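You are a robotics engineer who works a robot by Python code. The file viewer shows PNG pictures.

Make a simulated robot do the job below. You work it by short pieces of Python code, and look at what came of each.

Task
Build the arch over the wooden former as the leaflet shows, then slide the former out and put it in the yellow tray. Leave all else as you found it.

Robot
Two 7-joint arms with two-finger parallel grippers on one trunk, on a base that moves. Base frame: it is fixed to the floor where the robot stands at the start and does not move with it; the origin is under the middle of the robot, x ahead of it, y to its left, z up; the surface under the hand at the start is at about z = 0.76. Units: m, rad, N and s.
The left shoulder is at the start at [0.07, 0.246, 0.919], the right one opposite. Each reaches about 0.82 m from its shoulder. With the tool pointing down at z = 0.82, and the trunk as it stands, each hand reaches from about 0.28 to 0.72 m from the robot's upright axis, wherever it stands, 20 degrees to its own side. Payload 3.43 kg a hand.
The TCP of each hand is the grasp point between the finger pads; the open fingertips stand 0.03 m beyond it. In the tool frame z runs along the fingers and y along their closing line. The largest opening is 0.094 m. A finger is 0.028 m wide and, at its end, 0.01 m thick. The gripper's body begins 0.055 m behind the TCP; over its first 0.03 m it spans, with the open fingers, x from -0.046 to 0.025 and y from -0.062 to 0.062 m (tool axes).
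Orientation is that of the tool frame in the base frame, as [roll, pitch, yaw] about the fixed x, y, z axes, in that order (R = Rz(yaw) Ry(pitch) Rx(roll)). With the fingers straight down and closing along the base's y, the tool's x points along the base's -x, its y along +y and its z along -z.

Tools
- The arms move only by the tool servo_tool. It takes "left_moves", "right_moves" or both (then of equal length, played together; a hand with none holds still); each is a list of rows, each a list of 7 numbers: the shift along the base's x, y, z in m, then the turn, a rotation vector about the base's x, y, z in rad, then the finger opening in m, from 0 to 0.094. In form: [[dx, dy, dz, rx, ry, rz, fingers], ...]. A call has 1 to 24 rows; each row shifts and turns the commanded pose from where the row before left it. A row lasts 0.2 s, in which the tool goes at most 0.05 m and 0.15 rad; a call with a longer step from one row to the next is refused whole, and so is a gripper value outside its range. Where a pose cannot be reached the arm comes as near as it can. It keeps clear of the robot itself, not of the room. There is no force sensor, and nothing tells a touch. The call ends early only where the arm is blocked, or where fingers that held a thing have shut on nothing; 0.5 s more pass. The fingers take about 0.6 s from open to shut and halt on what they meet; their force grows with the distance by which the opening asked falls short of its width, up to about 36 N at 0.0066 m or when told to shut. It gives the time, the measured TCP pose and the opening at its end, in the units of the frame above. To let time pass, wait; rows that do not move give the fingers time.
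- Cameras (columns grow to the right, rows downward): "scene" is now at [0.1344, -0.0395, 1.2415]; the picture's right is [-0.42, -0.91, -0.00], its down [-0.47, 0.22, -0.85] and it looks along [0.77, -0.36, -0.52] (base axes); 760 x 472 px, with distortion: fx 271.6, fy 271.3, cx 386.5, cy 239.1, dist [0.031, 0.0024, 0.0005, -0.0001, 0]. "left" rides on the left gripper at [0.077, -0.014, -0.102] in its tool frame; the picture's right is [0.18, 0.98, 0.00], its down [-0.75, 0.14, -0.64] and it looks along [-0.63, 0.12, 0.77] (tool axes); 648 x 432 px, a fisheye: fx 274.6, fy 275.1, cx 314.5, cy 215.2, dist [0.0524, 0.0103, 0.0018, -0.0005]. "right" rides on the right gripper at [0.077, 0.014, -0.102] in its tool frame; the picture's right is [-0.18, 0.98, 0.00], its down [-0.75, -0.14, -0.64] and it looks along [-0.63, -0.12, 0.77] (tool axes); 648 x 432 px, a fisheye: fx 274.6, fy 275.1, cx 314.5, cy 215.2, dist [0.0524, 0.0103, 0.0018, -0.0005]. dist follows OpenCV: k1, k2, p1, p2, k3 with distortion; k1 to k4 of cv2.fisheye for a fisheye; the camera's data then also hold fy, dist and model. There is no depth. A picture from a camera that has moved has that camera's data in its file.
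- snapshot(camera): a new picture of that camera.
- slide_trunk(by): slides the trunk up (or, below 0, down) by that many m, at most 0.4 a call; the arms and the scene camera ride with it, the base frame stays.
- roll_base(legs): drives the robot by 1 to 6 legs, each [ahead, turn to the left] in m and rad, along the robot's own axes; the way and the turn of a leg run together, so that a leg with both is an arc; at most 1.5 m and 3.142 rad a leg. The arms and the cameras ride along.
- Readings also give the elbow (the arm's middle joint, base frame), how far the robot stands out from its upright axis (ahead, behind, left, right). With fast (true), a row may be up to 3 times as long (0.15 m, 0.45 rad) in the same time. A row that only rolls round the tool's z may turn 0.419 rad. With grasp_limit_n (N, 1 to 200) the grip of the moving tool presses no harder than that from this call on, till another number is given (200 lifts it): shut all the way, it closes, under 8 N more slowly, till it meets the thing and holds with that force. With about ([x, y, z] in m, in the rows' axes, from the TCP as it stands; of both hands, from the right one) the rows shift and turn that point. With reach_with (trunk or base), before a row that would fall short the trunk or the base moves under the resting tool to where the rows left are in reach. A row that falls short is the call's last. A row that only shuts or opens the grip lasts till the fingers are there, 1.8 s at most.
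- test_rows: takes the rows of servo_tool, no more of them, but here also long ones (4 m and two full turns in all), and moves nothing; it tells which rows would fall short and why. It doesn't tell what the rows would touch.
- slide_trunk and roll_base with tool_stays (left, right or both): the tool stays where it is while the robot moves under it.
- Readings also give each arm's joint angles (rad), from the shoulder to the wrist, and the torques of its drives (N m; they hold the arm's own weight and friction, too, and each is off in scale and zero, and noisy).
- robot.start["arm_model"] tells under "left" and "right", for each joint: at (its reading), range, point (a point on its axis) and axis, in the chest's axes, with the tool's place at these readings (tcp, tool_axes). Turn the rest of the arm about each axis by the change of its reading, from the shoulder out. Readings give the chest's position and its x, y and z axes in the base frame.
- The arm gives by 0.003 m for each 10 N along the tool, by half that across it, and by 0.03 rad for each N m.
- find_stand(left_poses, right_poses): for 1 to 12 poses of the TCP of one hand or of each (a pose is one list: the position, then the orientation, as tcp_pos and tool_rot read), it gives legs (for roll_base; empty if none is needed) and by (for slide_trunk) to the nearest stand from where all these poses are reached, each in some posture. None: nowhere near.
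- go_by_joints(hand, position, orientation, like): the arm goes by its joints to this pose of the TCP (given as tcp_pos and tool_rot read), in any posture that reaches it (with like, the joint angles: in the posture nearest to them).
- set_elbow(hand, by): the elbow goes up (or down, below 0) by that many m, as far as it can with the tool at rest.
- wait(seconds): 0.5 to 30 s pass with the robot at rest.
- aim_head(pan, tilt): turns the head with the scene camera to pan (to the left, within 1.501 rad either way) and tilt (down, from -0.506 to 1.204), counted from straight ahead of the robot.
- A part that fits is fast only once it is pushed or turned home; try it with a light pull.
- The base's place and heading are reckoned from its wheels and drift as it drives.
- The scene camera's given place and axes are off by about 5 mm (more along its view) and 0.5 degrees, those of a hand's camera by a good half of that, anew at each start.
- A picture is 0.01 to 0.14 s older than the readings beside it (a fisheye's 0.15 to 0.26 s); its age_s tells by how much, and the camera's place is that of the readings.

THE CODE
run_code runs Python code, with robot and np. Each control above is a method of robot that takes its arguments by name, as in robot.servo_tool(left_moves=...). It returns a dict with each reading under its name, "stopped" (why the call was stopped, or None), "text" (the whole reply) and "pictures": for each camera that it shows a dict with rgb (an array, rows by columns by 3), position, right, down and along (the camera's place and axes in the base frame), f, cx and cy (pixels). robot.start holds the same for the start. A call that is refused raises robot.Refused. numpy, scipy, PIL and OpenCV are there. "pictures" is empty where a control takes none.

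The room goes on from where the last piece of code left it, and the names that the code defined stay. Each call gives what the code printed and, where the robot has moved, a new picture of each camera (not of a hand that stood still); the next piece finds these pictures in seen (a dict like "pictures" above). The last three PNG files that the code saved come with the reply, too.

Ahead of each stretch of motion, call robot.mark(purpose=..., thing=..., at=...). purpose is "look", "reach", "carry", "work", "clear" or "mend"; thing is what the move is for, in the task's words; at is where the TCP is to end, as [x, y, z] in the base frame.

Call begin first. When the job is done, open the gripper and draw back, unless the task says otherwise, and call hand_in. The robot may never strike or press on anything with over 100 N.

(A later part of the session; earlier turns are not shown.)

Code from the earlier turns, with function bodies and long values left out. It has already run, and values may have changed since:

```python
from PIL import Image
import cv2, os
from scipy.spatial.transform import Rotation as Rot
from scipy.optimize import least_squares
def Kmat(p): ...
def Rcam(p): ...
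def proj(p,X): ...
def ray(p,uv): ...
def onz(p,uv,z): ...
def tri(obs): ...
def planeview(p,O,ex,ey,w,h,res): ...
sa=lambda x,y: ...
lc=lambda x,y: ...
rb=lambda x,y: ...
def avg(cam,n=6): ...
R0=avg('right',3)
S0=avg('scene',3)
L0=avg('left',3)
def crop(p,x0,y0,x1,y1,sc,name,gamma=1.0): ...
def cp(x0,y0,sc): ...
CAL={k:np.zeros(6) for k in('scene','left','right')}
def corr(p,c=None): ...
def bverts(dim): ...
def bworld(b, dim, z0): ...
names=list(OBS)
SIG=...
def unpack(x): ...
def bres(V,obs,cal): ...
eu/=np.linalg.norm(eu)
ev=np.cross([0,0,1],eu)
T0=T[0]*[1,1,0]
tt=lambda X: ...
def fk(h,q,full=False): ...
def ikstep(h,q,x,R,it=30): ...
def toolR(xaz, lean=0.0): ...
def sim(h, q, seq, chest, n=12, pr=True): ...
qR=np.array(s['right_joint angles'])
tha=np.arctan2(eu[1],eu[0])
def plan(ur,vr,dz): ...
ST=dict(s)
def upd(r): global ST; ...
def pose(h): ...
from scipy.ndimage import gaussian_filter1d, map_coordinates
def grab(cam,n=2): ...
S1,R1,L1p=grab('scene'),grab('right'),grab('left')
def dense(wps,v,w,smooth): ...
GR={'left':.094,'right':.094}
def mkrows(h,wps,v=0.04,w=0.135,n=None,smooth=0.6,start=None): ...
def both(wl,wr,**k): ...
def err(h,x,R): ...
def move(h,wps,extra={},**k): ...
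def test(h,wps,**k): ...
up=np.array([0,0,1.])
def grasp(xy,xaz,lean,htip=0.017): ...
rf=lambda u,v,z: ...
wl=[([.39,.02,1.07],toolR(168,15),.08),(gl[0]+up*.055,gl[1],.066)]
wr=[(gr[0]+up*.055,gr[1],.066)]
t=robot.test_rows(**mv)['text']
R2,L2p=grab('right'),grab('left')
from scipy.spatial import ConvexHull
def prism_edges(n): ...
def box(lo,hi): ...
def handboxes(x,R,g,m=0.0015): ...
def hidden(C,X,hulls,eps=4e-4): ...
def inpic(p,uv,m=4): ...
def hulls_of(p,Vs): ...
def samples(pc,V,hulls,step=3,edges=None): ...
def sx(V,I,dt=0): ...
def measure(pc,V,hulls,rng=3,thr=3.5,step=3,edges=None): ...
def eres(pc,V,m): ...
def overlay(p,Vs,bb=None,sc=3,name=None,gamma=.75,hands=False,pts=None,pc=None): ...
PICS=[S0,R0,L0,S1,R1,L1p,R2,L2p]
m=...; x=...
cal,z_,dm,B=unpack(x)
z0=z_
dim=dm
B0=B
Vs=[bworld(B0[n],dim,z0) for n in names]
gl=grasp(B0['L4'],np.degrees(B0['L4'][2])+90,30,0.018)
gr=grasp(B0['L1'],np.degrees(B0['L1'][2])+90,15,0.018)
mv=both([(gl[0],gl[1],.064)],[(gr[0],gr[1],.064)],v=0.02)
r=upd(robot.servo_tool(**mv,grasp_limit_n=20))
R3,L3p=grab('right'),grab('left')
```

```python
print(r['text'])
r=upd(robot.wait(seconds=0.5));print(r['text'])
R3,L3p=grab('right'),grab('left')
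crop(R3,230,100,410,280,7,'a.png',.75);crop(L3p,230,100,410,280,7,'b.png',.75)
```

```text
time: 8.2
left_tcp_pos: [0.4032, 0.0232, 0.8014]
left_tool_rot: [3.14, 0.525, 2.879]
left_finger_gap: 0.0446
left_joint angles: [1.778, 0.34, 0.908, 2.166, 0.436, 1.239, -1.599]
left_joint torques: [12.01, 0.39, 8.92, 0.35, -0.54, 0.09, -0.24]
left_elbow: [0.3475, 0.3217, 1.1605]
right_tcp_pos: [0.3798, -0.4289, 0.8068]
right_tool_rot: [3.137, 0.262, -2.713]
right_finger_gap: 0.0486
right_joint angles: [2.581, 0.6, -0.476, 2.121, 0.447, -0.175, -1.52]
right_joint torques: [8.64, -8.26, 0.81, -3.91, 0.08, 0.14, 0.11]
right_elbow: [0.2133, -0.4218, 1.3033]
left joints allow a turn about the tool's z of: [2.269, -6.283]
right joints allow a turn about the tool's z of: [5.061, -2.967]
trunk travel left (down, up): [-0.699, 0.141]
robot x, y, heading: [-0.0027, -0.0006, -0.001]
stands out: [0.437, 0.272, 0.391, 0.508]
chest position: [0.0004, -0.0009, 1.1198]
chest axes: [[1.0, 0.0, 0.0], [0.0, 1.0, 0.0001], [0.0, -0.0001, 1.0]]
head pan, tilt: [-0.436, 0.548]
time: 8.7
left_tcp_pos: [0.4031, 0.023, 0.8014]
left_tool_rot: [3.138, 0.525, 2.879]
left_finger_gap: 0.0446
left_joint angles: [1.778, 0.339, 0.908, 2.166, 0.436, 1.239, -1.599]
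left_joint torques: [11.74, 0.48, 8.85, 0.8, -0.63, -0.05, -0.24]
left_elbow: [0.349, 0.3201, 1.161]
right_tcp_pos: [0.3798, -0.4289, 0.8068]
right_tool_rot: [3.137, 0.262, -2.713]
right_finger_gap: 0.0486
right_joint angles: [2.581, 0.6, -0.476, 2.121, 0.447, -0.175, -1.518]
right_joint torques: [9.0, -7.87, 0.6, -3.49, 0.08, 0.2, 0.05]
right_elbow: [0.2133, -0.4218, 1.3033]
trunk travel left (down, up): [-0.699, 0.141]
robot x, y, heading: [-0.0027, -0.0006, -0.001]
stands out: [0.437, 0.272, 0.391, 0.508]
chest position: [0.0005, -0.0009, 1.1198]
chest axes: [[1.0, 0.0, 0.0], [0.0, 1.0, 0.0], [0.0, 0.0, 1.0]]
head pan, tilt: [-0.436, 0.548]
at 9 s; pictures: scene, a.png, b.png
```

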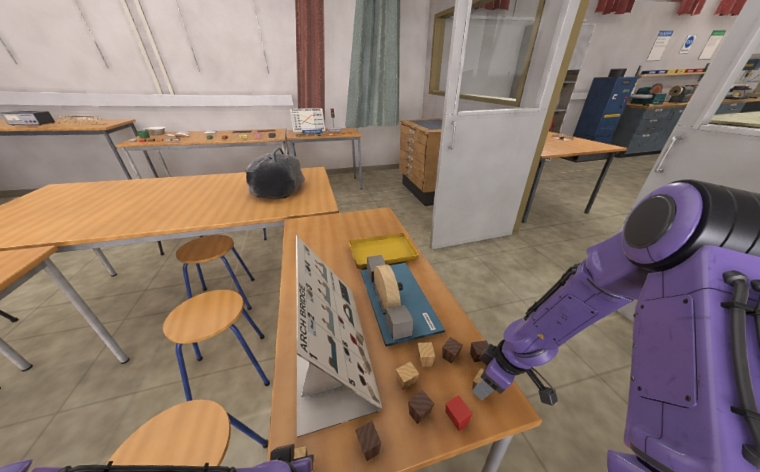

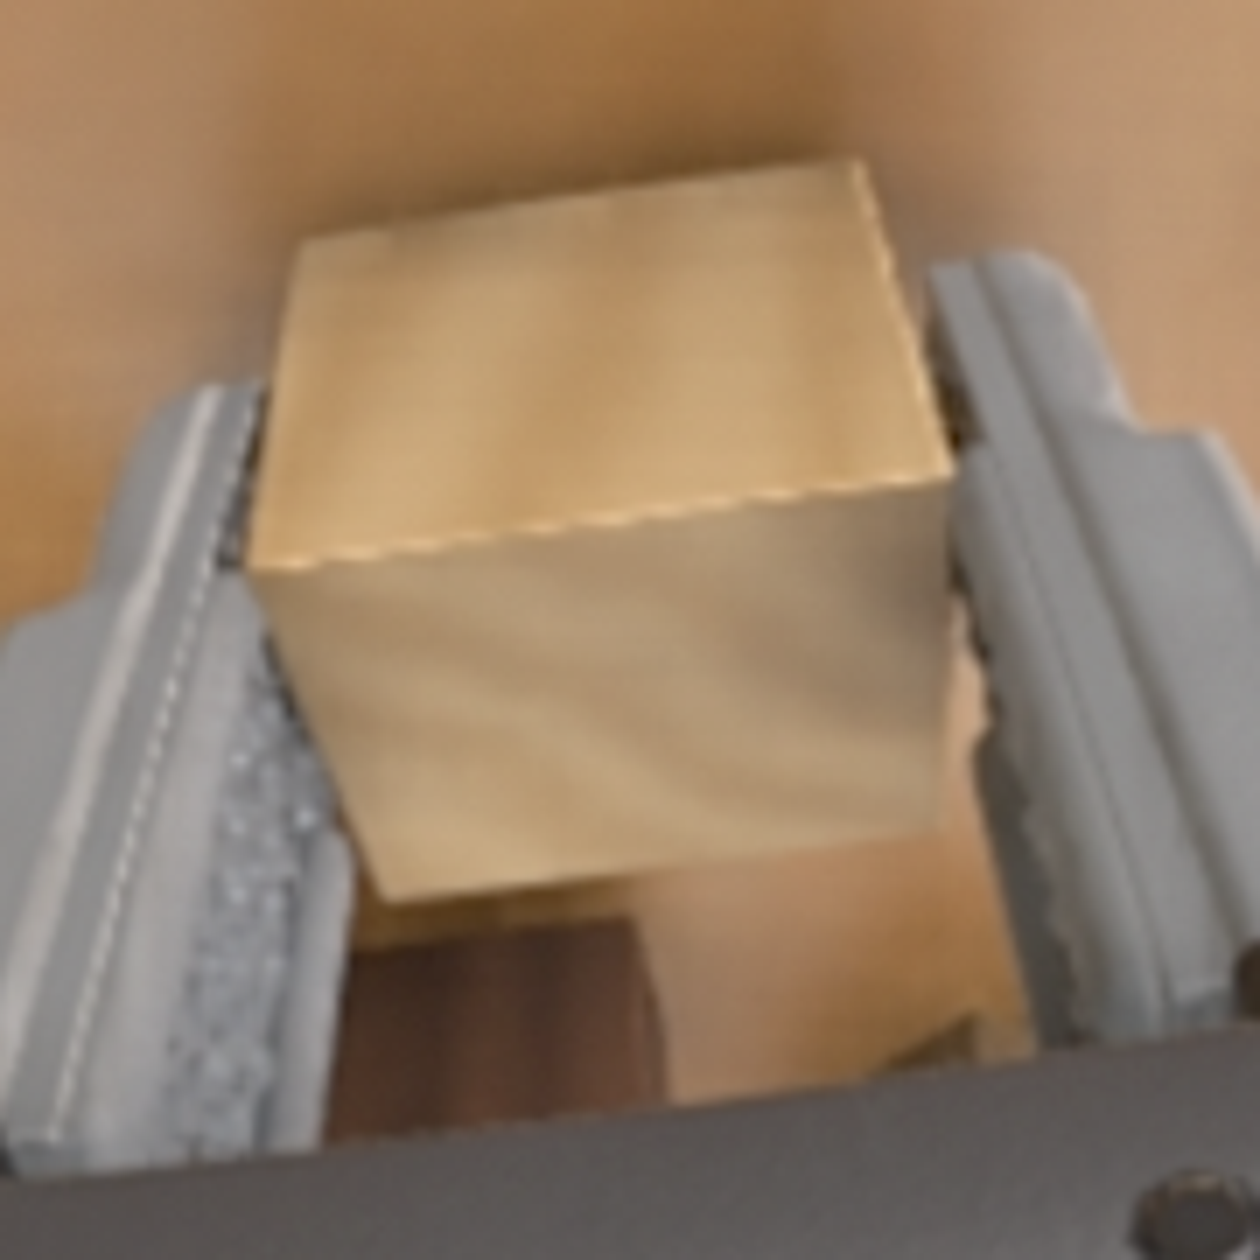

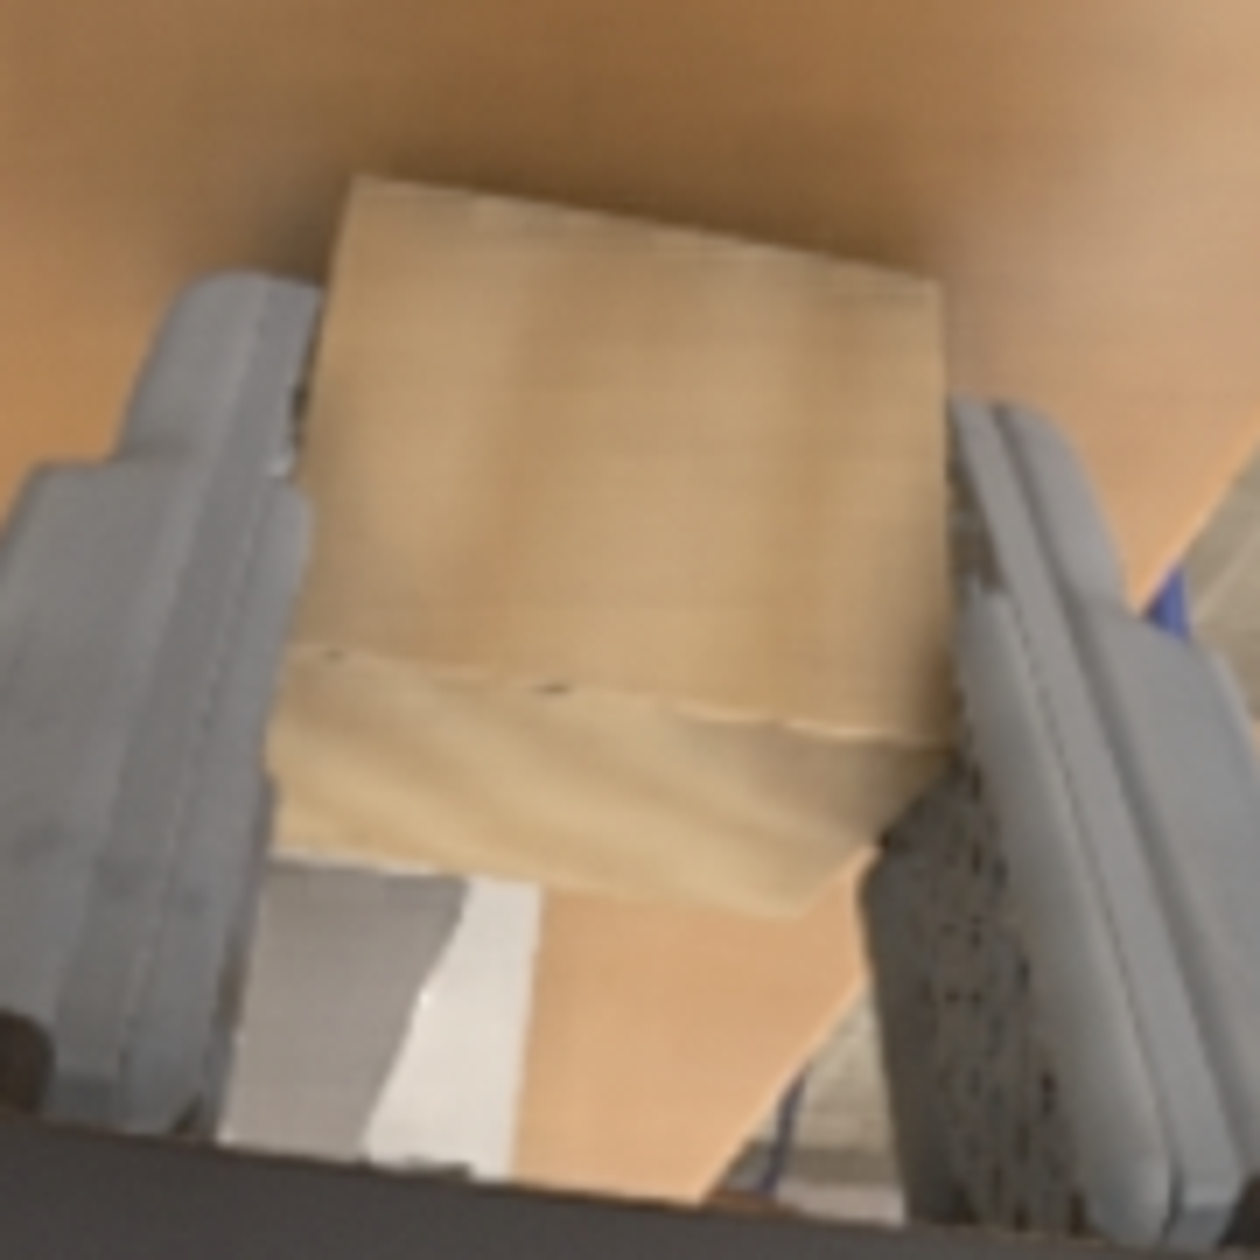

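```python
def toolpt(p,uv,axis,val):
    pc=corr(p);x_,R_,g=p['hands'][p['cam']];o=(pc['position']-x_)@R_;d=ray(pc,uv)@R_
    return o+d*((val-o[axis])/d[:,axis])[:,None]
c7=cp(230,100,7)
print('right ridge start',toolpt(R3,c7([(965,450),(235,572)]),0,.014),'tips',toolpt(R3,c7([(932,268),(262,382)]),0,.014))
print('right far ridge start',toolpt(R3,c7([(985,740),(340,832)]),0,-.014))
print('left ridge start',toolpt(L3p,c7([(292,482),(975,588)]),0,.014),'tips',toolpt(L3p,c7([(322,288),(950,398)]),0,.014))
print('left far ridge start',toolpt(L3p,c7([(270,775),(868,868)]),0,-.014))
for h,n in(('left','L4'),('right','L1')):
    x_,R_=pose(h);print(h,(bworld(B0[n],dim,z0)-x_)@R_)
```

```text
right ridge start [[ 0.014   0.024   0.0044]
 [ 0.014  -0.0225  0.0032]] tips [[ 0.014   0.026   0.0313]
 [ 0.014  -0.0246  0.0303]]
right far ridge start [[-0.014   0.0247  0.0106]
 [-0.014  -0.0236  0.0103]]
left ridge start [[ 0.014  -0.021   0.0044]
 [ 0.014   0.0233  0.0055]] tips [[ 0.014  -0.0223  0.0326]
 [ 0.014   0.0261  0.033 ]]
left far ridge start [[-0.014  -0.0204  0.0099]
 [-0.014   0.0247  0.0094]]
left [[ 0.0074 -0.0221 -0.0037]
 [-0.0265 -0.0219  0.016 ]
 [-0.0263  0.0227  0.016 ]
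 [ 0.0077  0.0225 -0.0037]
 [ 0.0227 -0.0222  0.0347]
 [-0.0008 -0.0221  0.0483]
 [-0.0005  0.0226  0.0483]
 [ 0.0229  0.0224  0.0347]]
right [[ 0.0143 -0.0235  0.0023]
 [-0.0236 -0.0238  0.0124]
 [-0.0238  0.0208  0.0127]
 [ 0.014   0.0211  0.0025]
 [ 0.019  -0.0238  0.0433]
 [-0.0072 -0.0239  0.0503]
 [-0.0074  0.0207  0.0506]
 [ 0.0188  0.0209  0.0436]]
at 9 s; pictures: none, as the robot has not moved
```

```python
def grasp(xy,xaz,lean,htip=0.024,off=0.):
    R=toolR(xaz,lean);xh=np.array([np.cos(np.radians(xaz)),np.sin(np.radians(xaz)),0])
    return np.array([xy[0],xy[1],z0+htip])+xh*off-0.03*R[:,2],R
gr=grasp(B0['L1'],np.degrees(B0['L1'][2])+90,15,0.027,0.001)
robot.mark(purpose='mend',thing='light arch block',at=list(map(float,gr[0])))
rows=[[0,0,0,0,0,0,.057]];GR['right']=.057
rows+=mkrows('right',[(*gr,.057)],n=2)+[[0,0,0,0,0,0,.057],[0,0,0,0,0,0,0.]]
r=upd(robot.servo_tool(right_moves=rows));GR['right']=0
print(err('right',*gr))
R3=grab('right');crop(R3,230,100,410,280,7,'a.png',.75)
```

```text
('err mm', array([-1.3, -0.2, -0.5]), 'deg', array([-0.19,  0.21, -0.18]), 'gap', 0.0441, 'q', [2.606, 0.569, -0.494, 2.135, 0.456, -0.192, -1.499])
at 11 s; pictures: scene, right, a.png
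```

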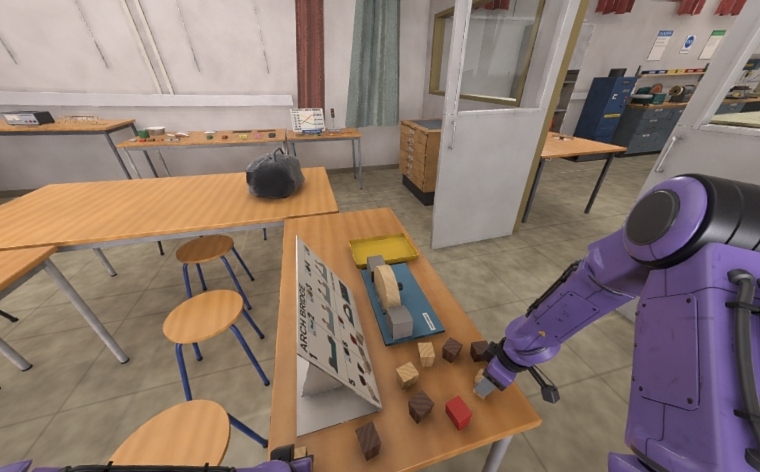

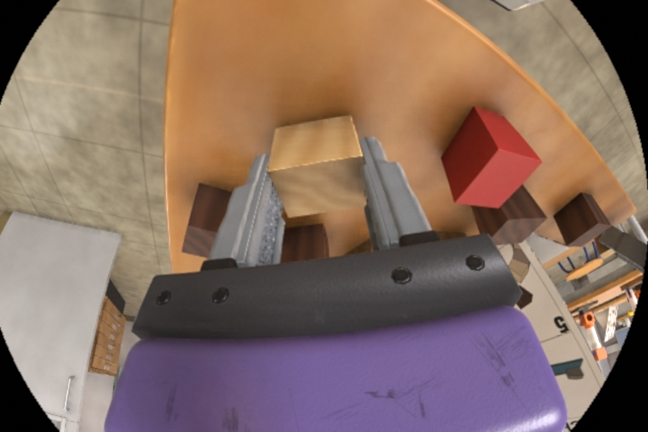

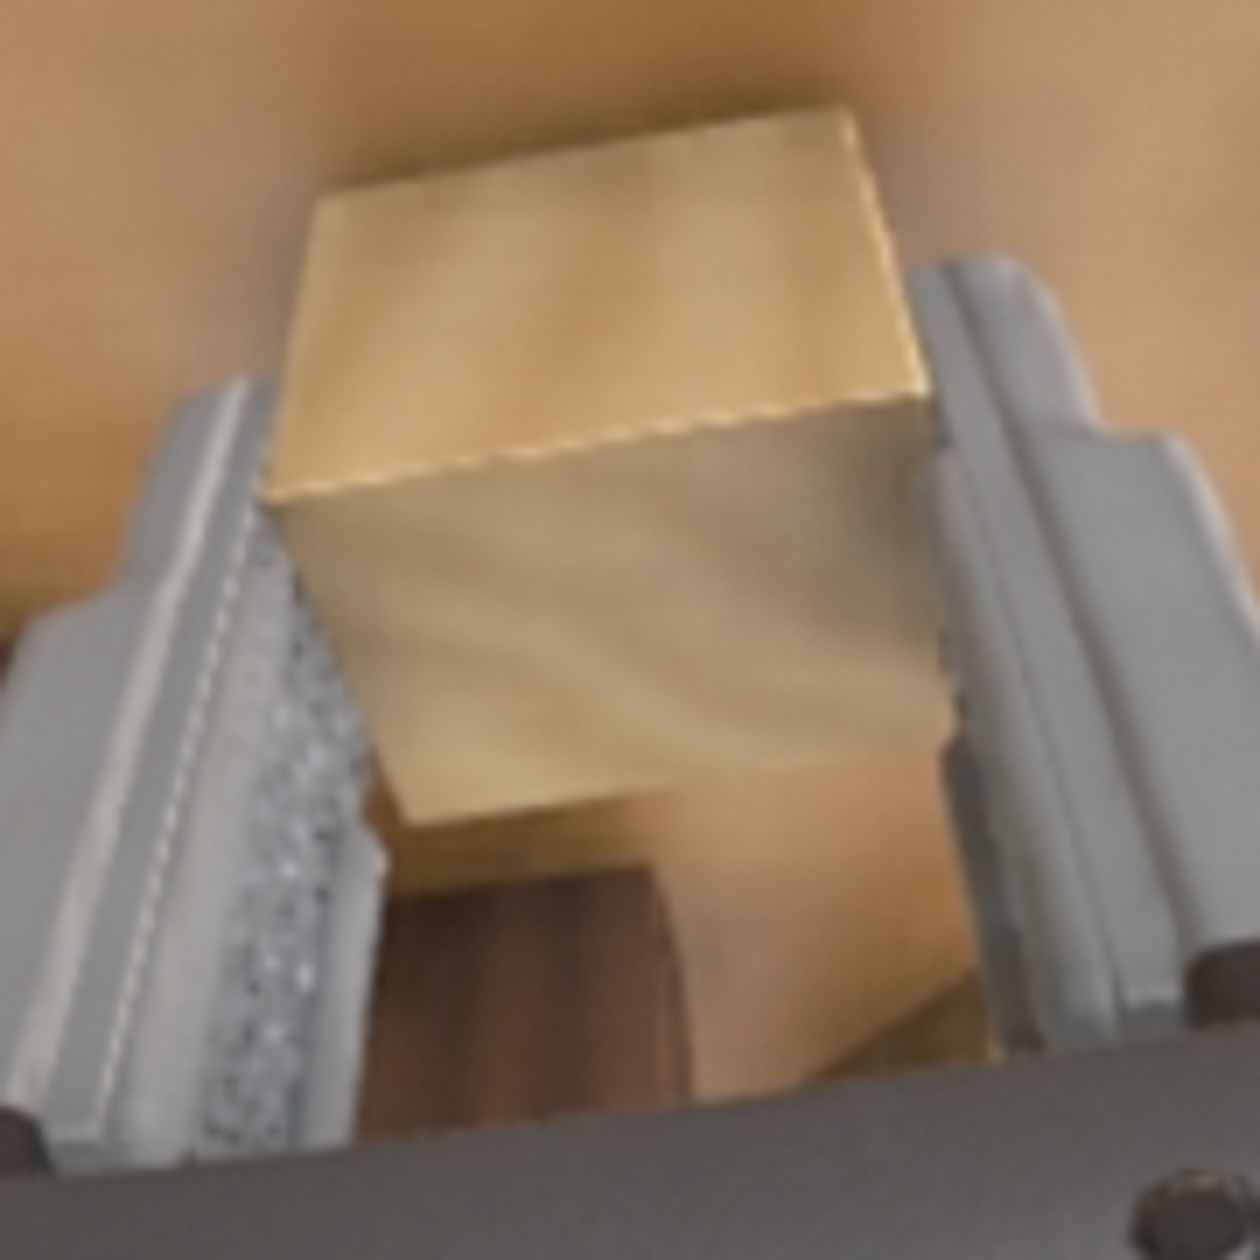

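```python
HELD0={}
for h,n in(('left','L4'),('right','L1')):
    x_,R_=pose(h);HELD0[h]=(R_.T@(np.array([*B0[n][:2],z0])-x_),R_.T@Rot.from_euler('z',B0[n][2]-np.pi/2).as_matrix())
pl,Rl=pose('left');pr,Rr_=pose('right')
wl=[(pl+[-.008,.005,.08],Rl,0),([.40,.13,1.02],toolR(215,0),0),([.42,.23,1.12],toolR(270,-37),0)]
wr=[(pr+[0,0,.08],toolR(204,10),0),([.41,-.32,.96],toolR(150,-22),0),([.42,-.2,1.0],toolR(90,-52),0)]
mv=both(wl,wr);t=robot.test_rows(**mv)['text'];print(len(mv['left_moves']),t)
if t.startswith('every'):
    robot.mark(purpose='carry',thing='light arch blocks',at=[.42,.23,1.12])
    r=upd(robot.servo_tool(**mv));print(err('left',*wl[-1][:2]),err('right',*wr[-1][:2]),sep='\n')
    if not r['stopped'] and pose('left')[0][2]>1.11 and min(ST['left_finger_gap'],ST['right_finger_gap'])>.04:
        upd(robot.aim_head(pan=0.12,tilt=0.95))
        r=upd(robot.roll_base(legs=[[0,float(tha-np.pi/2+0.001)]]));print(r['text'])
```

```text
20 every row is in reach
('err mm', array([-1.5,  0.9,  2.9]), 'deg', array([-0.01,  0.03,  0.25]), 'gap', 0.0446, 'q', [2.194, 1.335, 1.347, 1.979, 1.822, 1.733, -1.386])
('err mm', array([ 1.8,  0.8, -0.8]), 'deg', array([-0.2 ,  0.13,  0.29]), 'gap', 0.0441, 'q', [2.697, 0.003, -0.311, 2.089, 1.485, -1.52, 1.035])
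time: 21.6
left_tcp_pos: [0.1653, -0.4483, 1.1222]
left_tool_rot: [-3.142, -0.645, 2.992]
left_finger_gap: 0.0446
left_joint angles: [2.194, 1.335, 1.347, 1.981, 1.822, 1.731, -1.386]
left_joint torques: [9.78, -6.29, 10.46, -1.27, 0.55, -0.06, -0.23]
left_elbow: [0.4918, -0.2306, 1.1705]
right_tcp_pos: [-0.2626, -0.3866, 0.9987]
right_tool_rot: [-3.139, -0.9, -0.15]
right_finger_gap: 0.0441
right_joint angles: [2.695, 0.005, -0.309, 2.087, 1.482, -1.518, 1.033]
right_joint torques: [11.64, -1.93, -1.61, -5.58, 0.54, -0.22, 0.0]
right_elbow: [-0.2859, -0.1766, 1.3678]
trunk travel left (down, up): [-0.699, 0.141]
robot x, y, heading: [-0.0019, -0.0, -1.726]
stands out: [0.48, 0.272, 0.59, 0.402]
chest position: [0.0007, -0.001, 1.1195]
chest axes: [[-0.1524, -0.9883, -0.0001], [0.9883, -0.1524, -0.0003], [0.0002, -0.0001, 1.0]]
head pan, tilt: [0.12, 0.949]
at 22 s; pictures: scene, right, left
```

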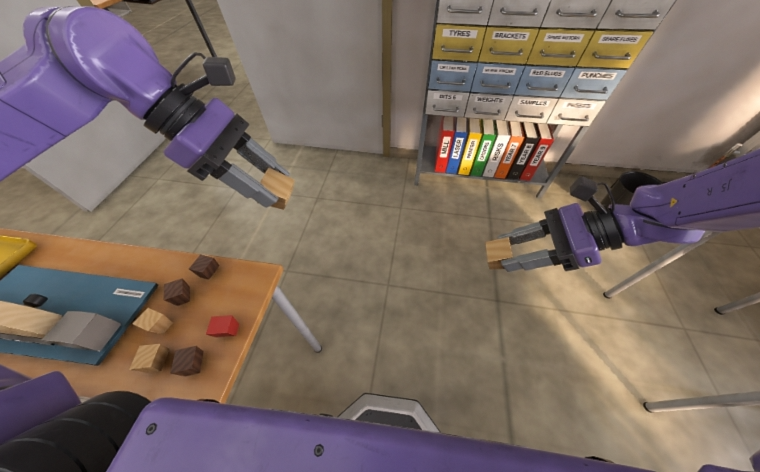

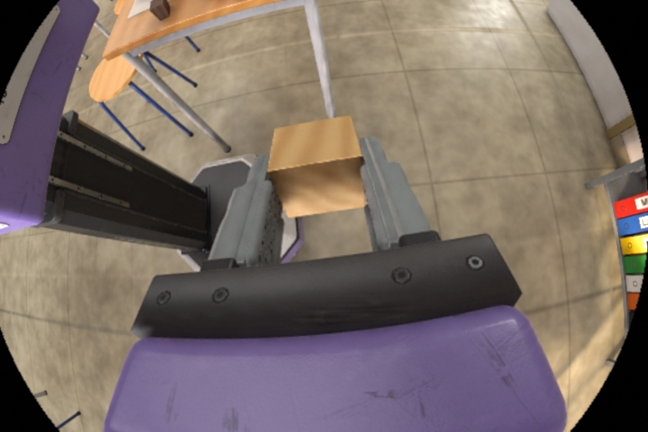

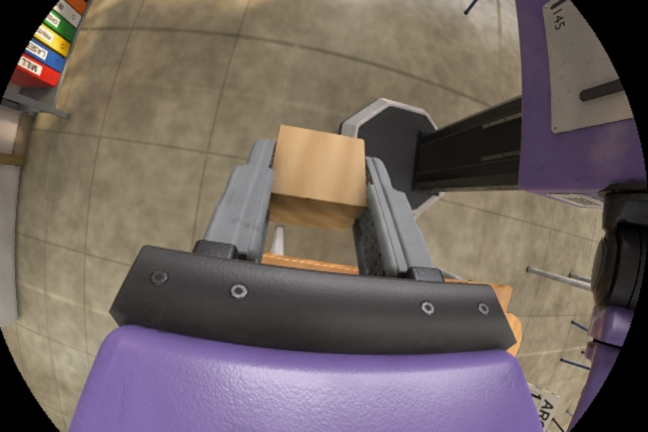

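```python
S4,R4,L4p=grab('scene'),grab('right'),grab('left')
c=corr(S4)
print('shelf, legs',tt(onz(c,[(418,184),(540,196),(607,296),(645,407),(319,350),(91,211),(273,146)],0)))
print('table corner',tt(onz(c,[(283,265),(0,229),(222,398)],z0)))
print('base front',tt(onz(c,[(363,393),(417,399)],0.25)))
Vs=[bworld(B0[n],dim,z0) for n in names if n not in('L1','L4')]
overlay(S4,Vs,(0,220,300,400),5,'a.png')
def drive(st,legs):
    x,y,h=st
    for d,a in legs:
        for _ in range(100): h+=a/200;x+=d/100*np.cos(h);y+=d/100*np.sin(h);h+=a/200
        print(tt([x,y,0])[0][:2],np.degrees(h-tha))
legs=[[0.44,0],[0.42*np.pi/2,np.pi/2],[0.32,0],[0.13*np.pi/2,np.pi/2]]
drive(ST['robot x, y, heading'],legs)
```

```text
shelf, legs [[-0.3757 -1.2074  0.    ]
 [-1.2437 -1.1951  0.    ]
 [-1.4512 -0.4558  0.    ]
 [-1.4303  0.0593  0.    ]
 [ 0.0284  0.0352  0.    ]
 [ 1.7615 -0.6408  0.    ]
 [ 0.8599 -1.4998  0.    ]]
table corner [[-0.0139 -0.0076  0.7599]
 [ 0.8072 -0.0216  0.7599]
 [-0.0044  0.3075  0.7599]]
base front [[-0.2416  0.212   0.25  ]
 [-0.4408  0.2042  0.25  ]]
[-0.3479  0.0082] -89.75956826275315
[ 0.0739 -0.41  ] 0.2404317372464784
[ 0.3939 -0.4087] 0.2404317372464784
[ 0.5234 -0.2781] 90.24043173724621
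at 22 s; pictures: a.png
```

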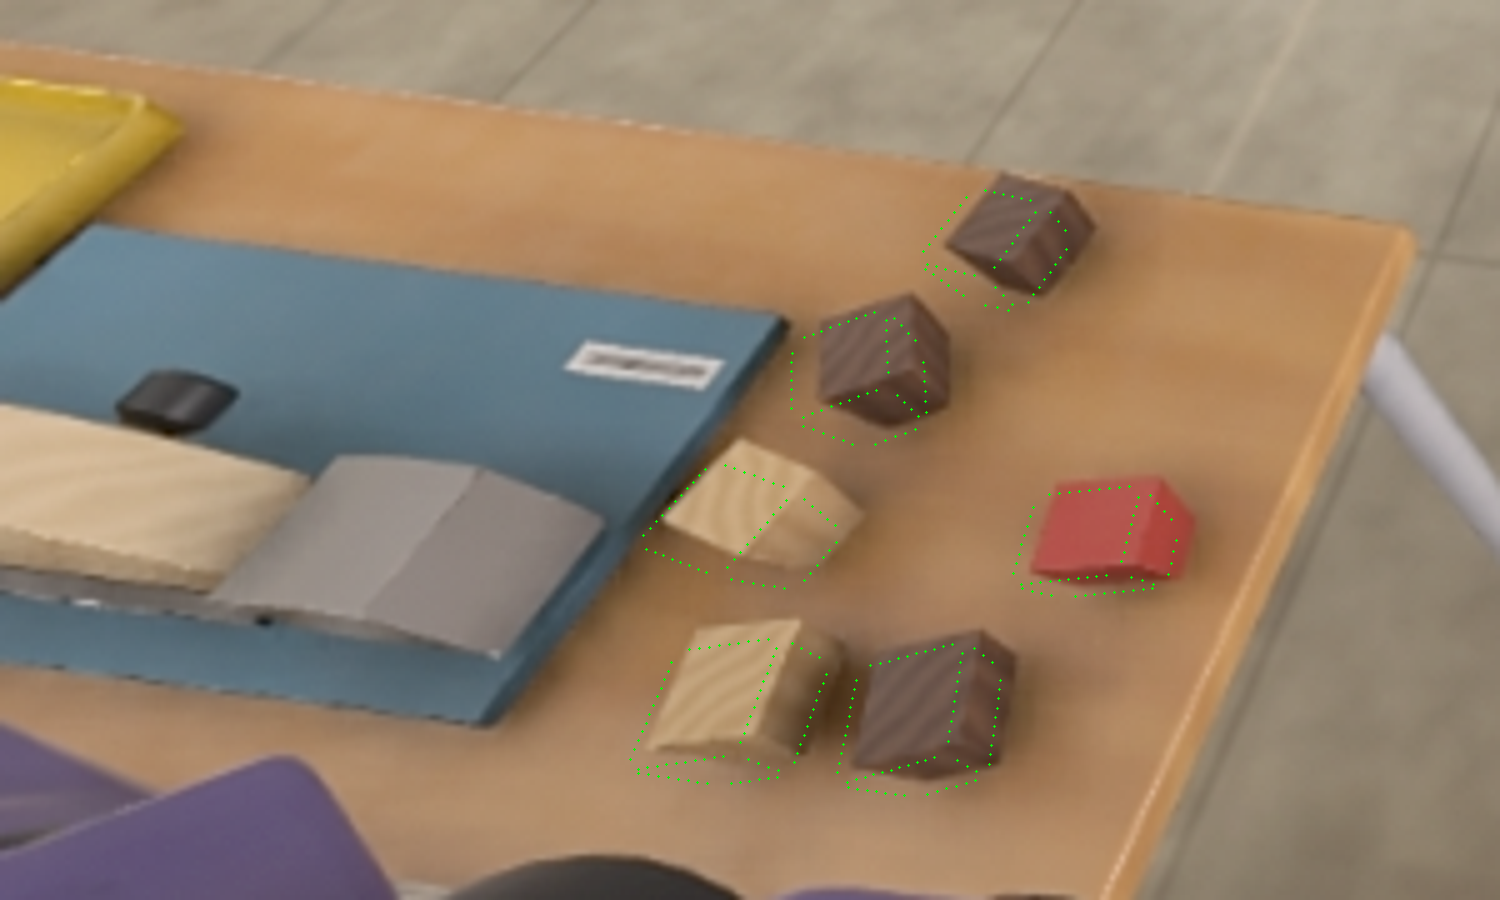

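```python
robot.mark(purpose='carry',thing='light arch blocks',at=list(map(float,T0+eu*.29+ev*.14+up*1.12)))
legs=[[0.445,0],[0.42*np.pi/2,np.pi/2],[0.315,0],[0.13*np.pi/2,np.pi/2]]
r=upd(robot.roll_base(legs=legs));print(r['text'])
```

```text
time: 33.9
left_tcp_pos: [0.5423, -0.4112, 1.1218]
left_tool_rot: [3.141, -0.645, -0.092]
left_finger_gap: 0.0446
left_joint angles: [2.194, 1.335, 1.346, 1.981, 1.822, 1.731, -1.384]
left_joint torques: [9.84, -6.11, 10.67, -0.99, 0.52, -0.07, -0.28]
left_elbow: [0.2238, -0.6486, 1.1704]
right_tcp_pos: [0.9713, -0.4499, 0.9991]
right_tool_rot: [-3.141, -0.903, 3.05]
right_finger_gap: 0.0441
right_joint angles: [2.695, 0.007, -0.309, 2.087, 1.478, -1.515, 1.033]
right_joint torques: [10.6, -1.69, -1.63, -5.71, 0.49, -0.19, 0.04]
right_elbow: [1.0101, -0.654, 1.3682]
trunk travel left (down, up): [-0.699, 0.141]
robot x, y, heading: [0.7313, -0.8497, 1.475]
stands out: [0.48, 0.272, 0.59, 0.402]
chest position: [0.7319, -0.8498, 1.1188]
chest axes: [[0.0957, 0.9954, 0.0001], [-0.9954, 0.0957, 0.0], [0.0, -0.0001, 1.0]]
head pan, tilt: [0.12, 0.949]
cut short: leg 2, 4
at 34 s; pictures: scene, right, left
```

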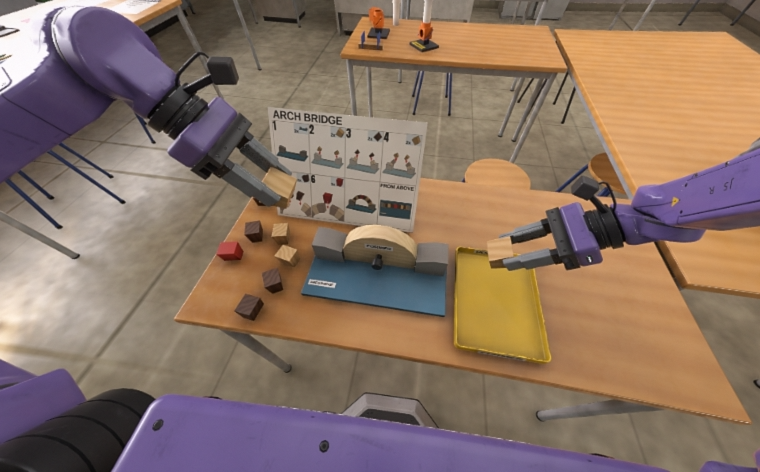

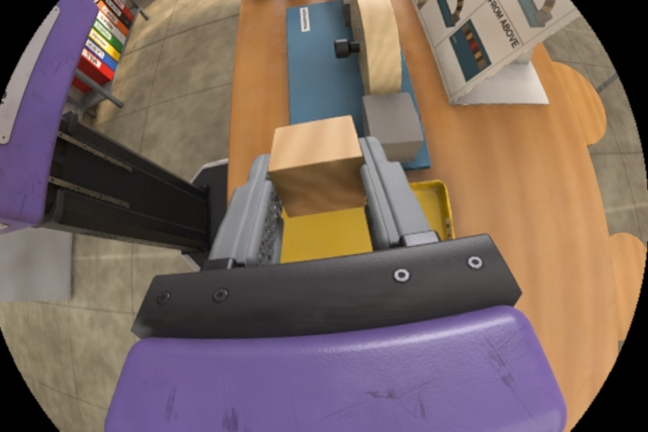

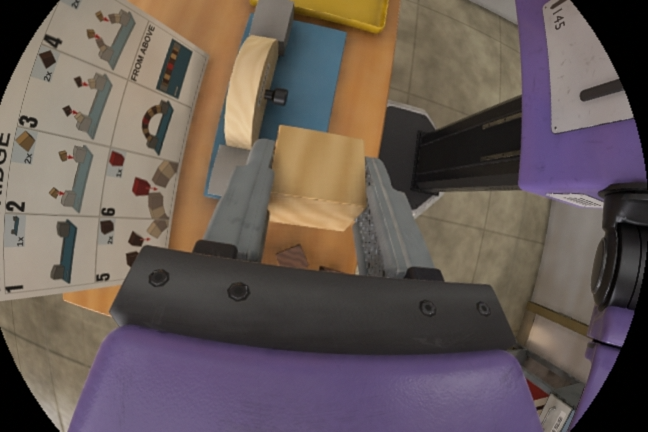

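```python
S5,R5,L5=grab('scene',4),grab('right',3),grab('left',3)
print(r['stopped'],tt([*ST['robot x, y, heading'][:2],0]),np.degrees(1.475-tha))
crop(S5,262,100,462,325,7,'a.png',.8)
crop(R5,270,0,500,190,7,'b.png',.75)
crop(L5,80,0,360,210,6,'c.png',.75)
```

```text
None [[ 0.5091 -0.2743  0.    ]] 93.64422195862336
at 34 s; pictures: a.png, b.png, c.png
```

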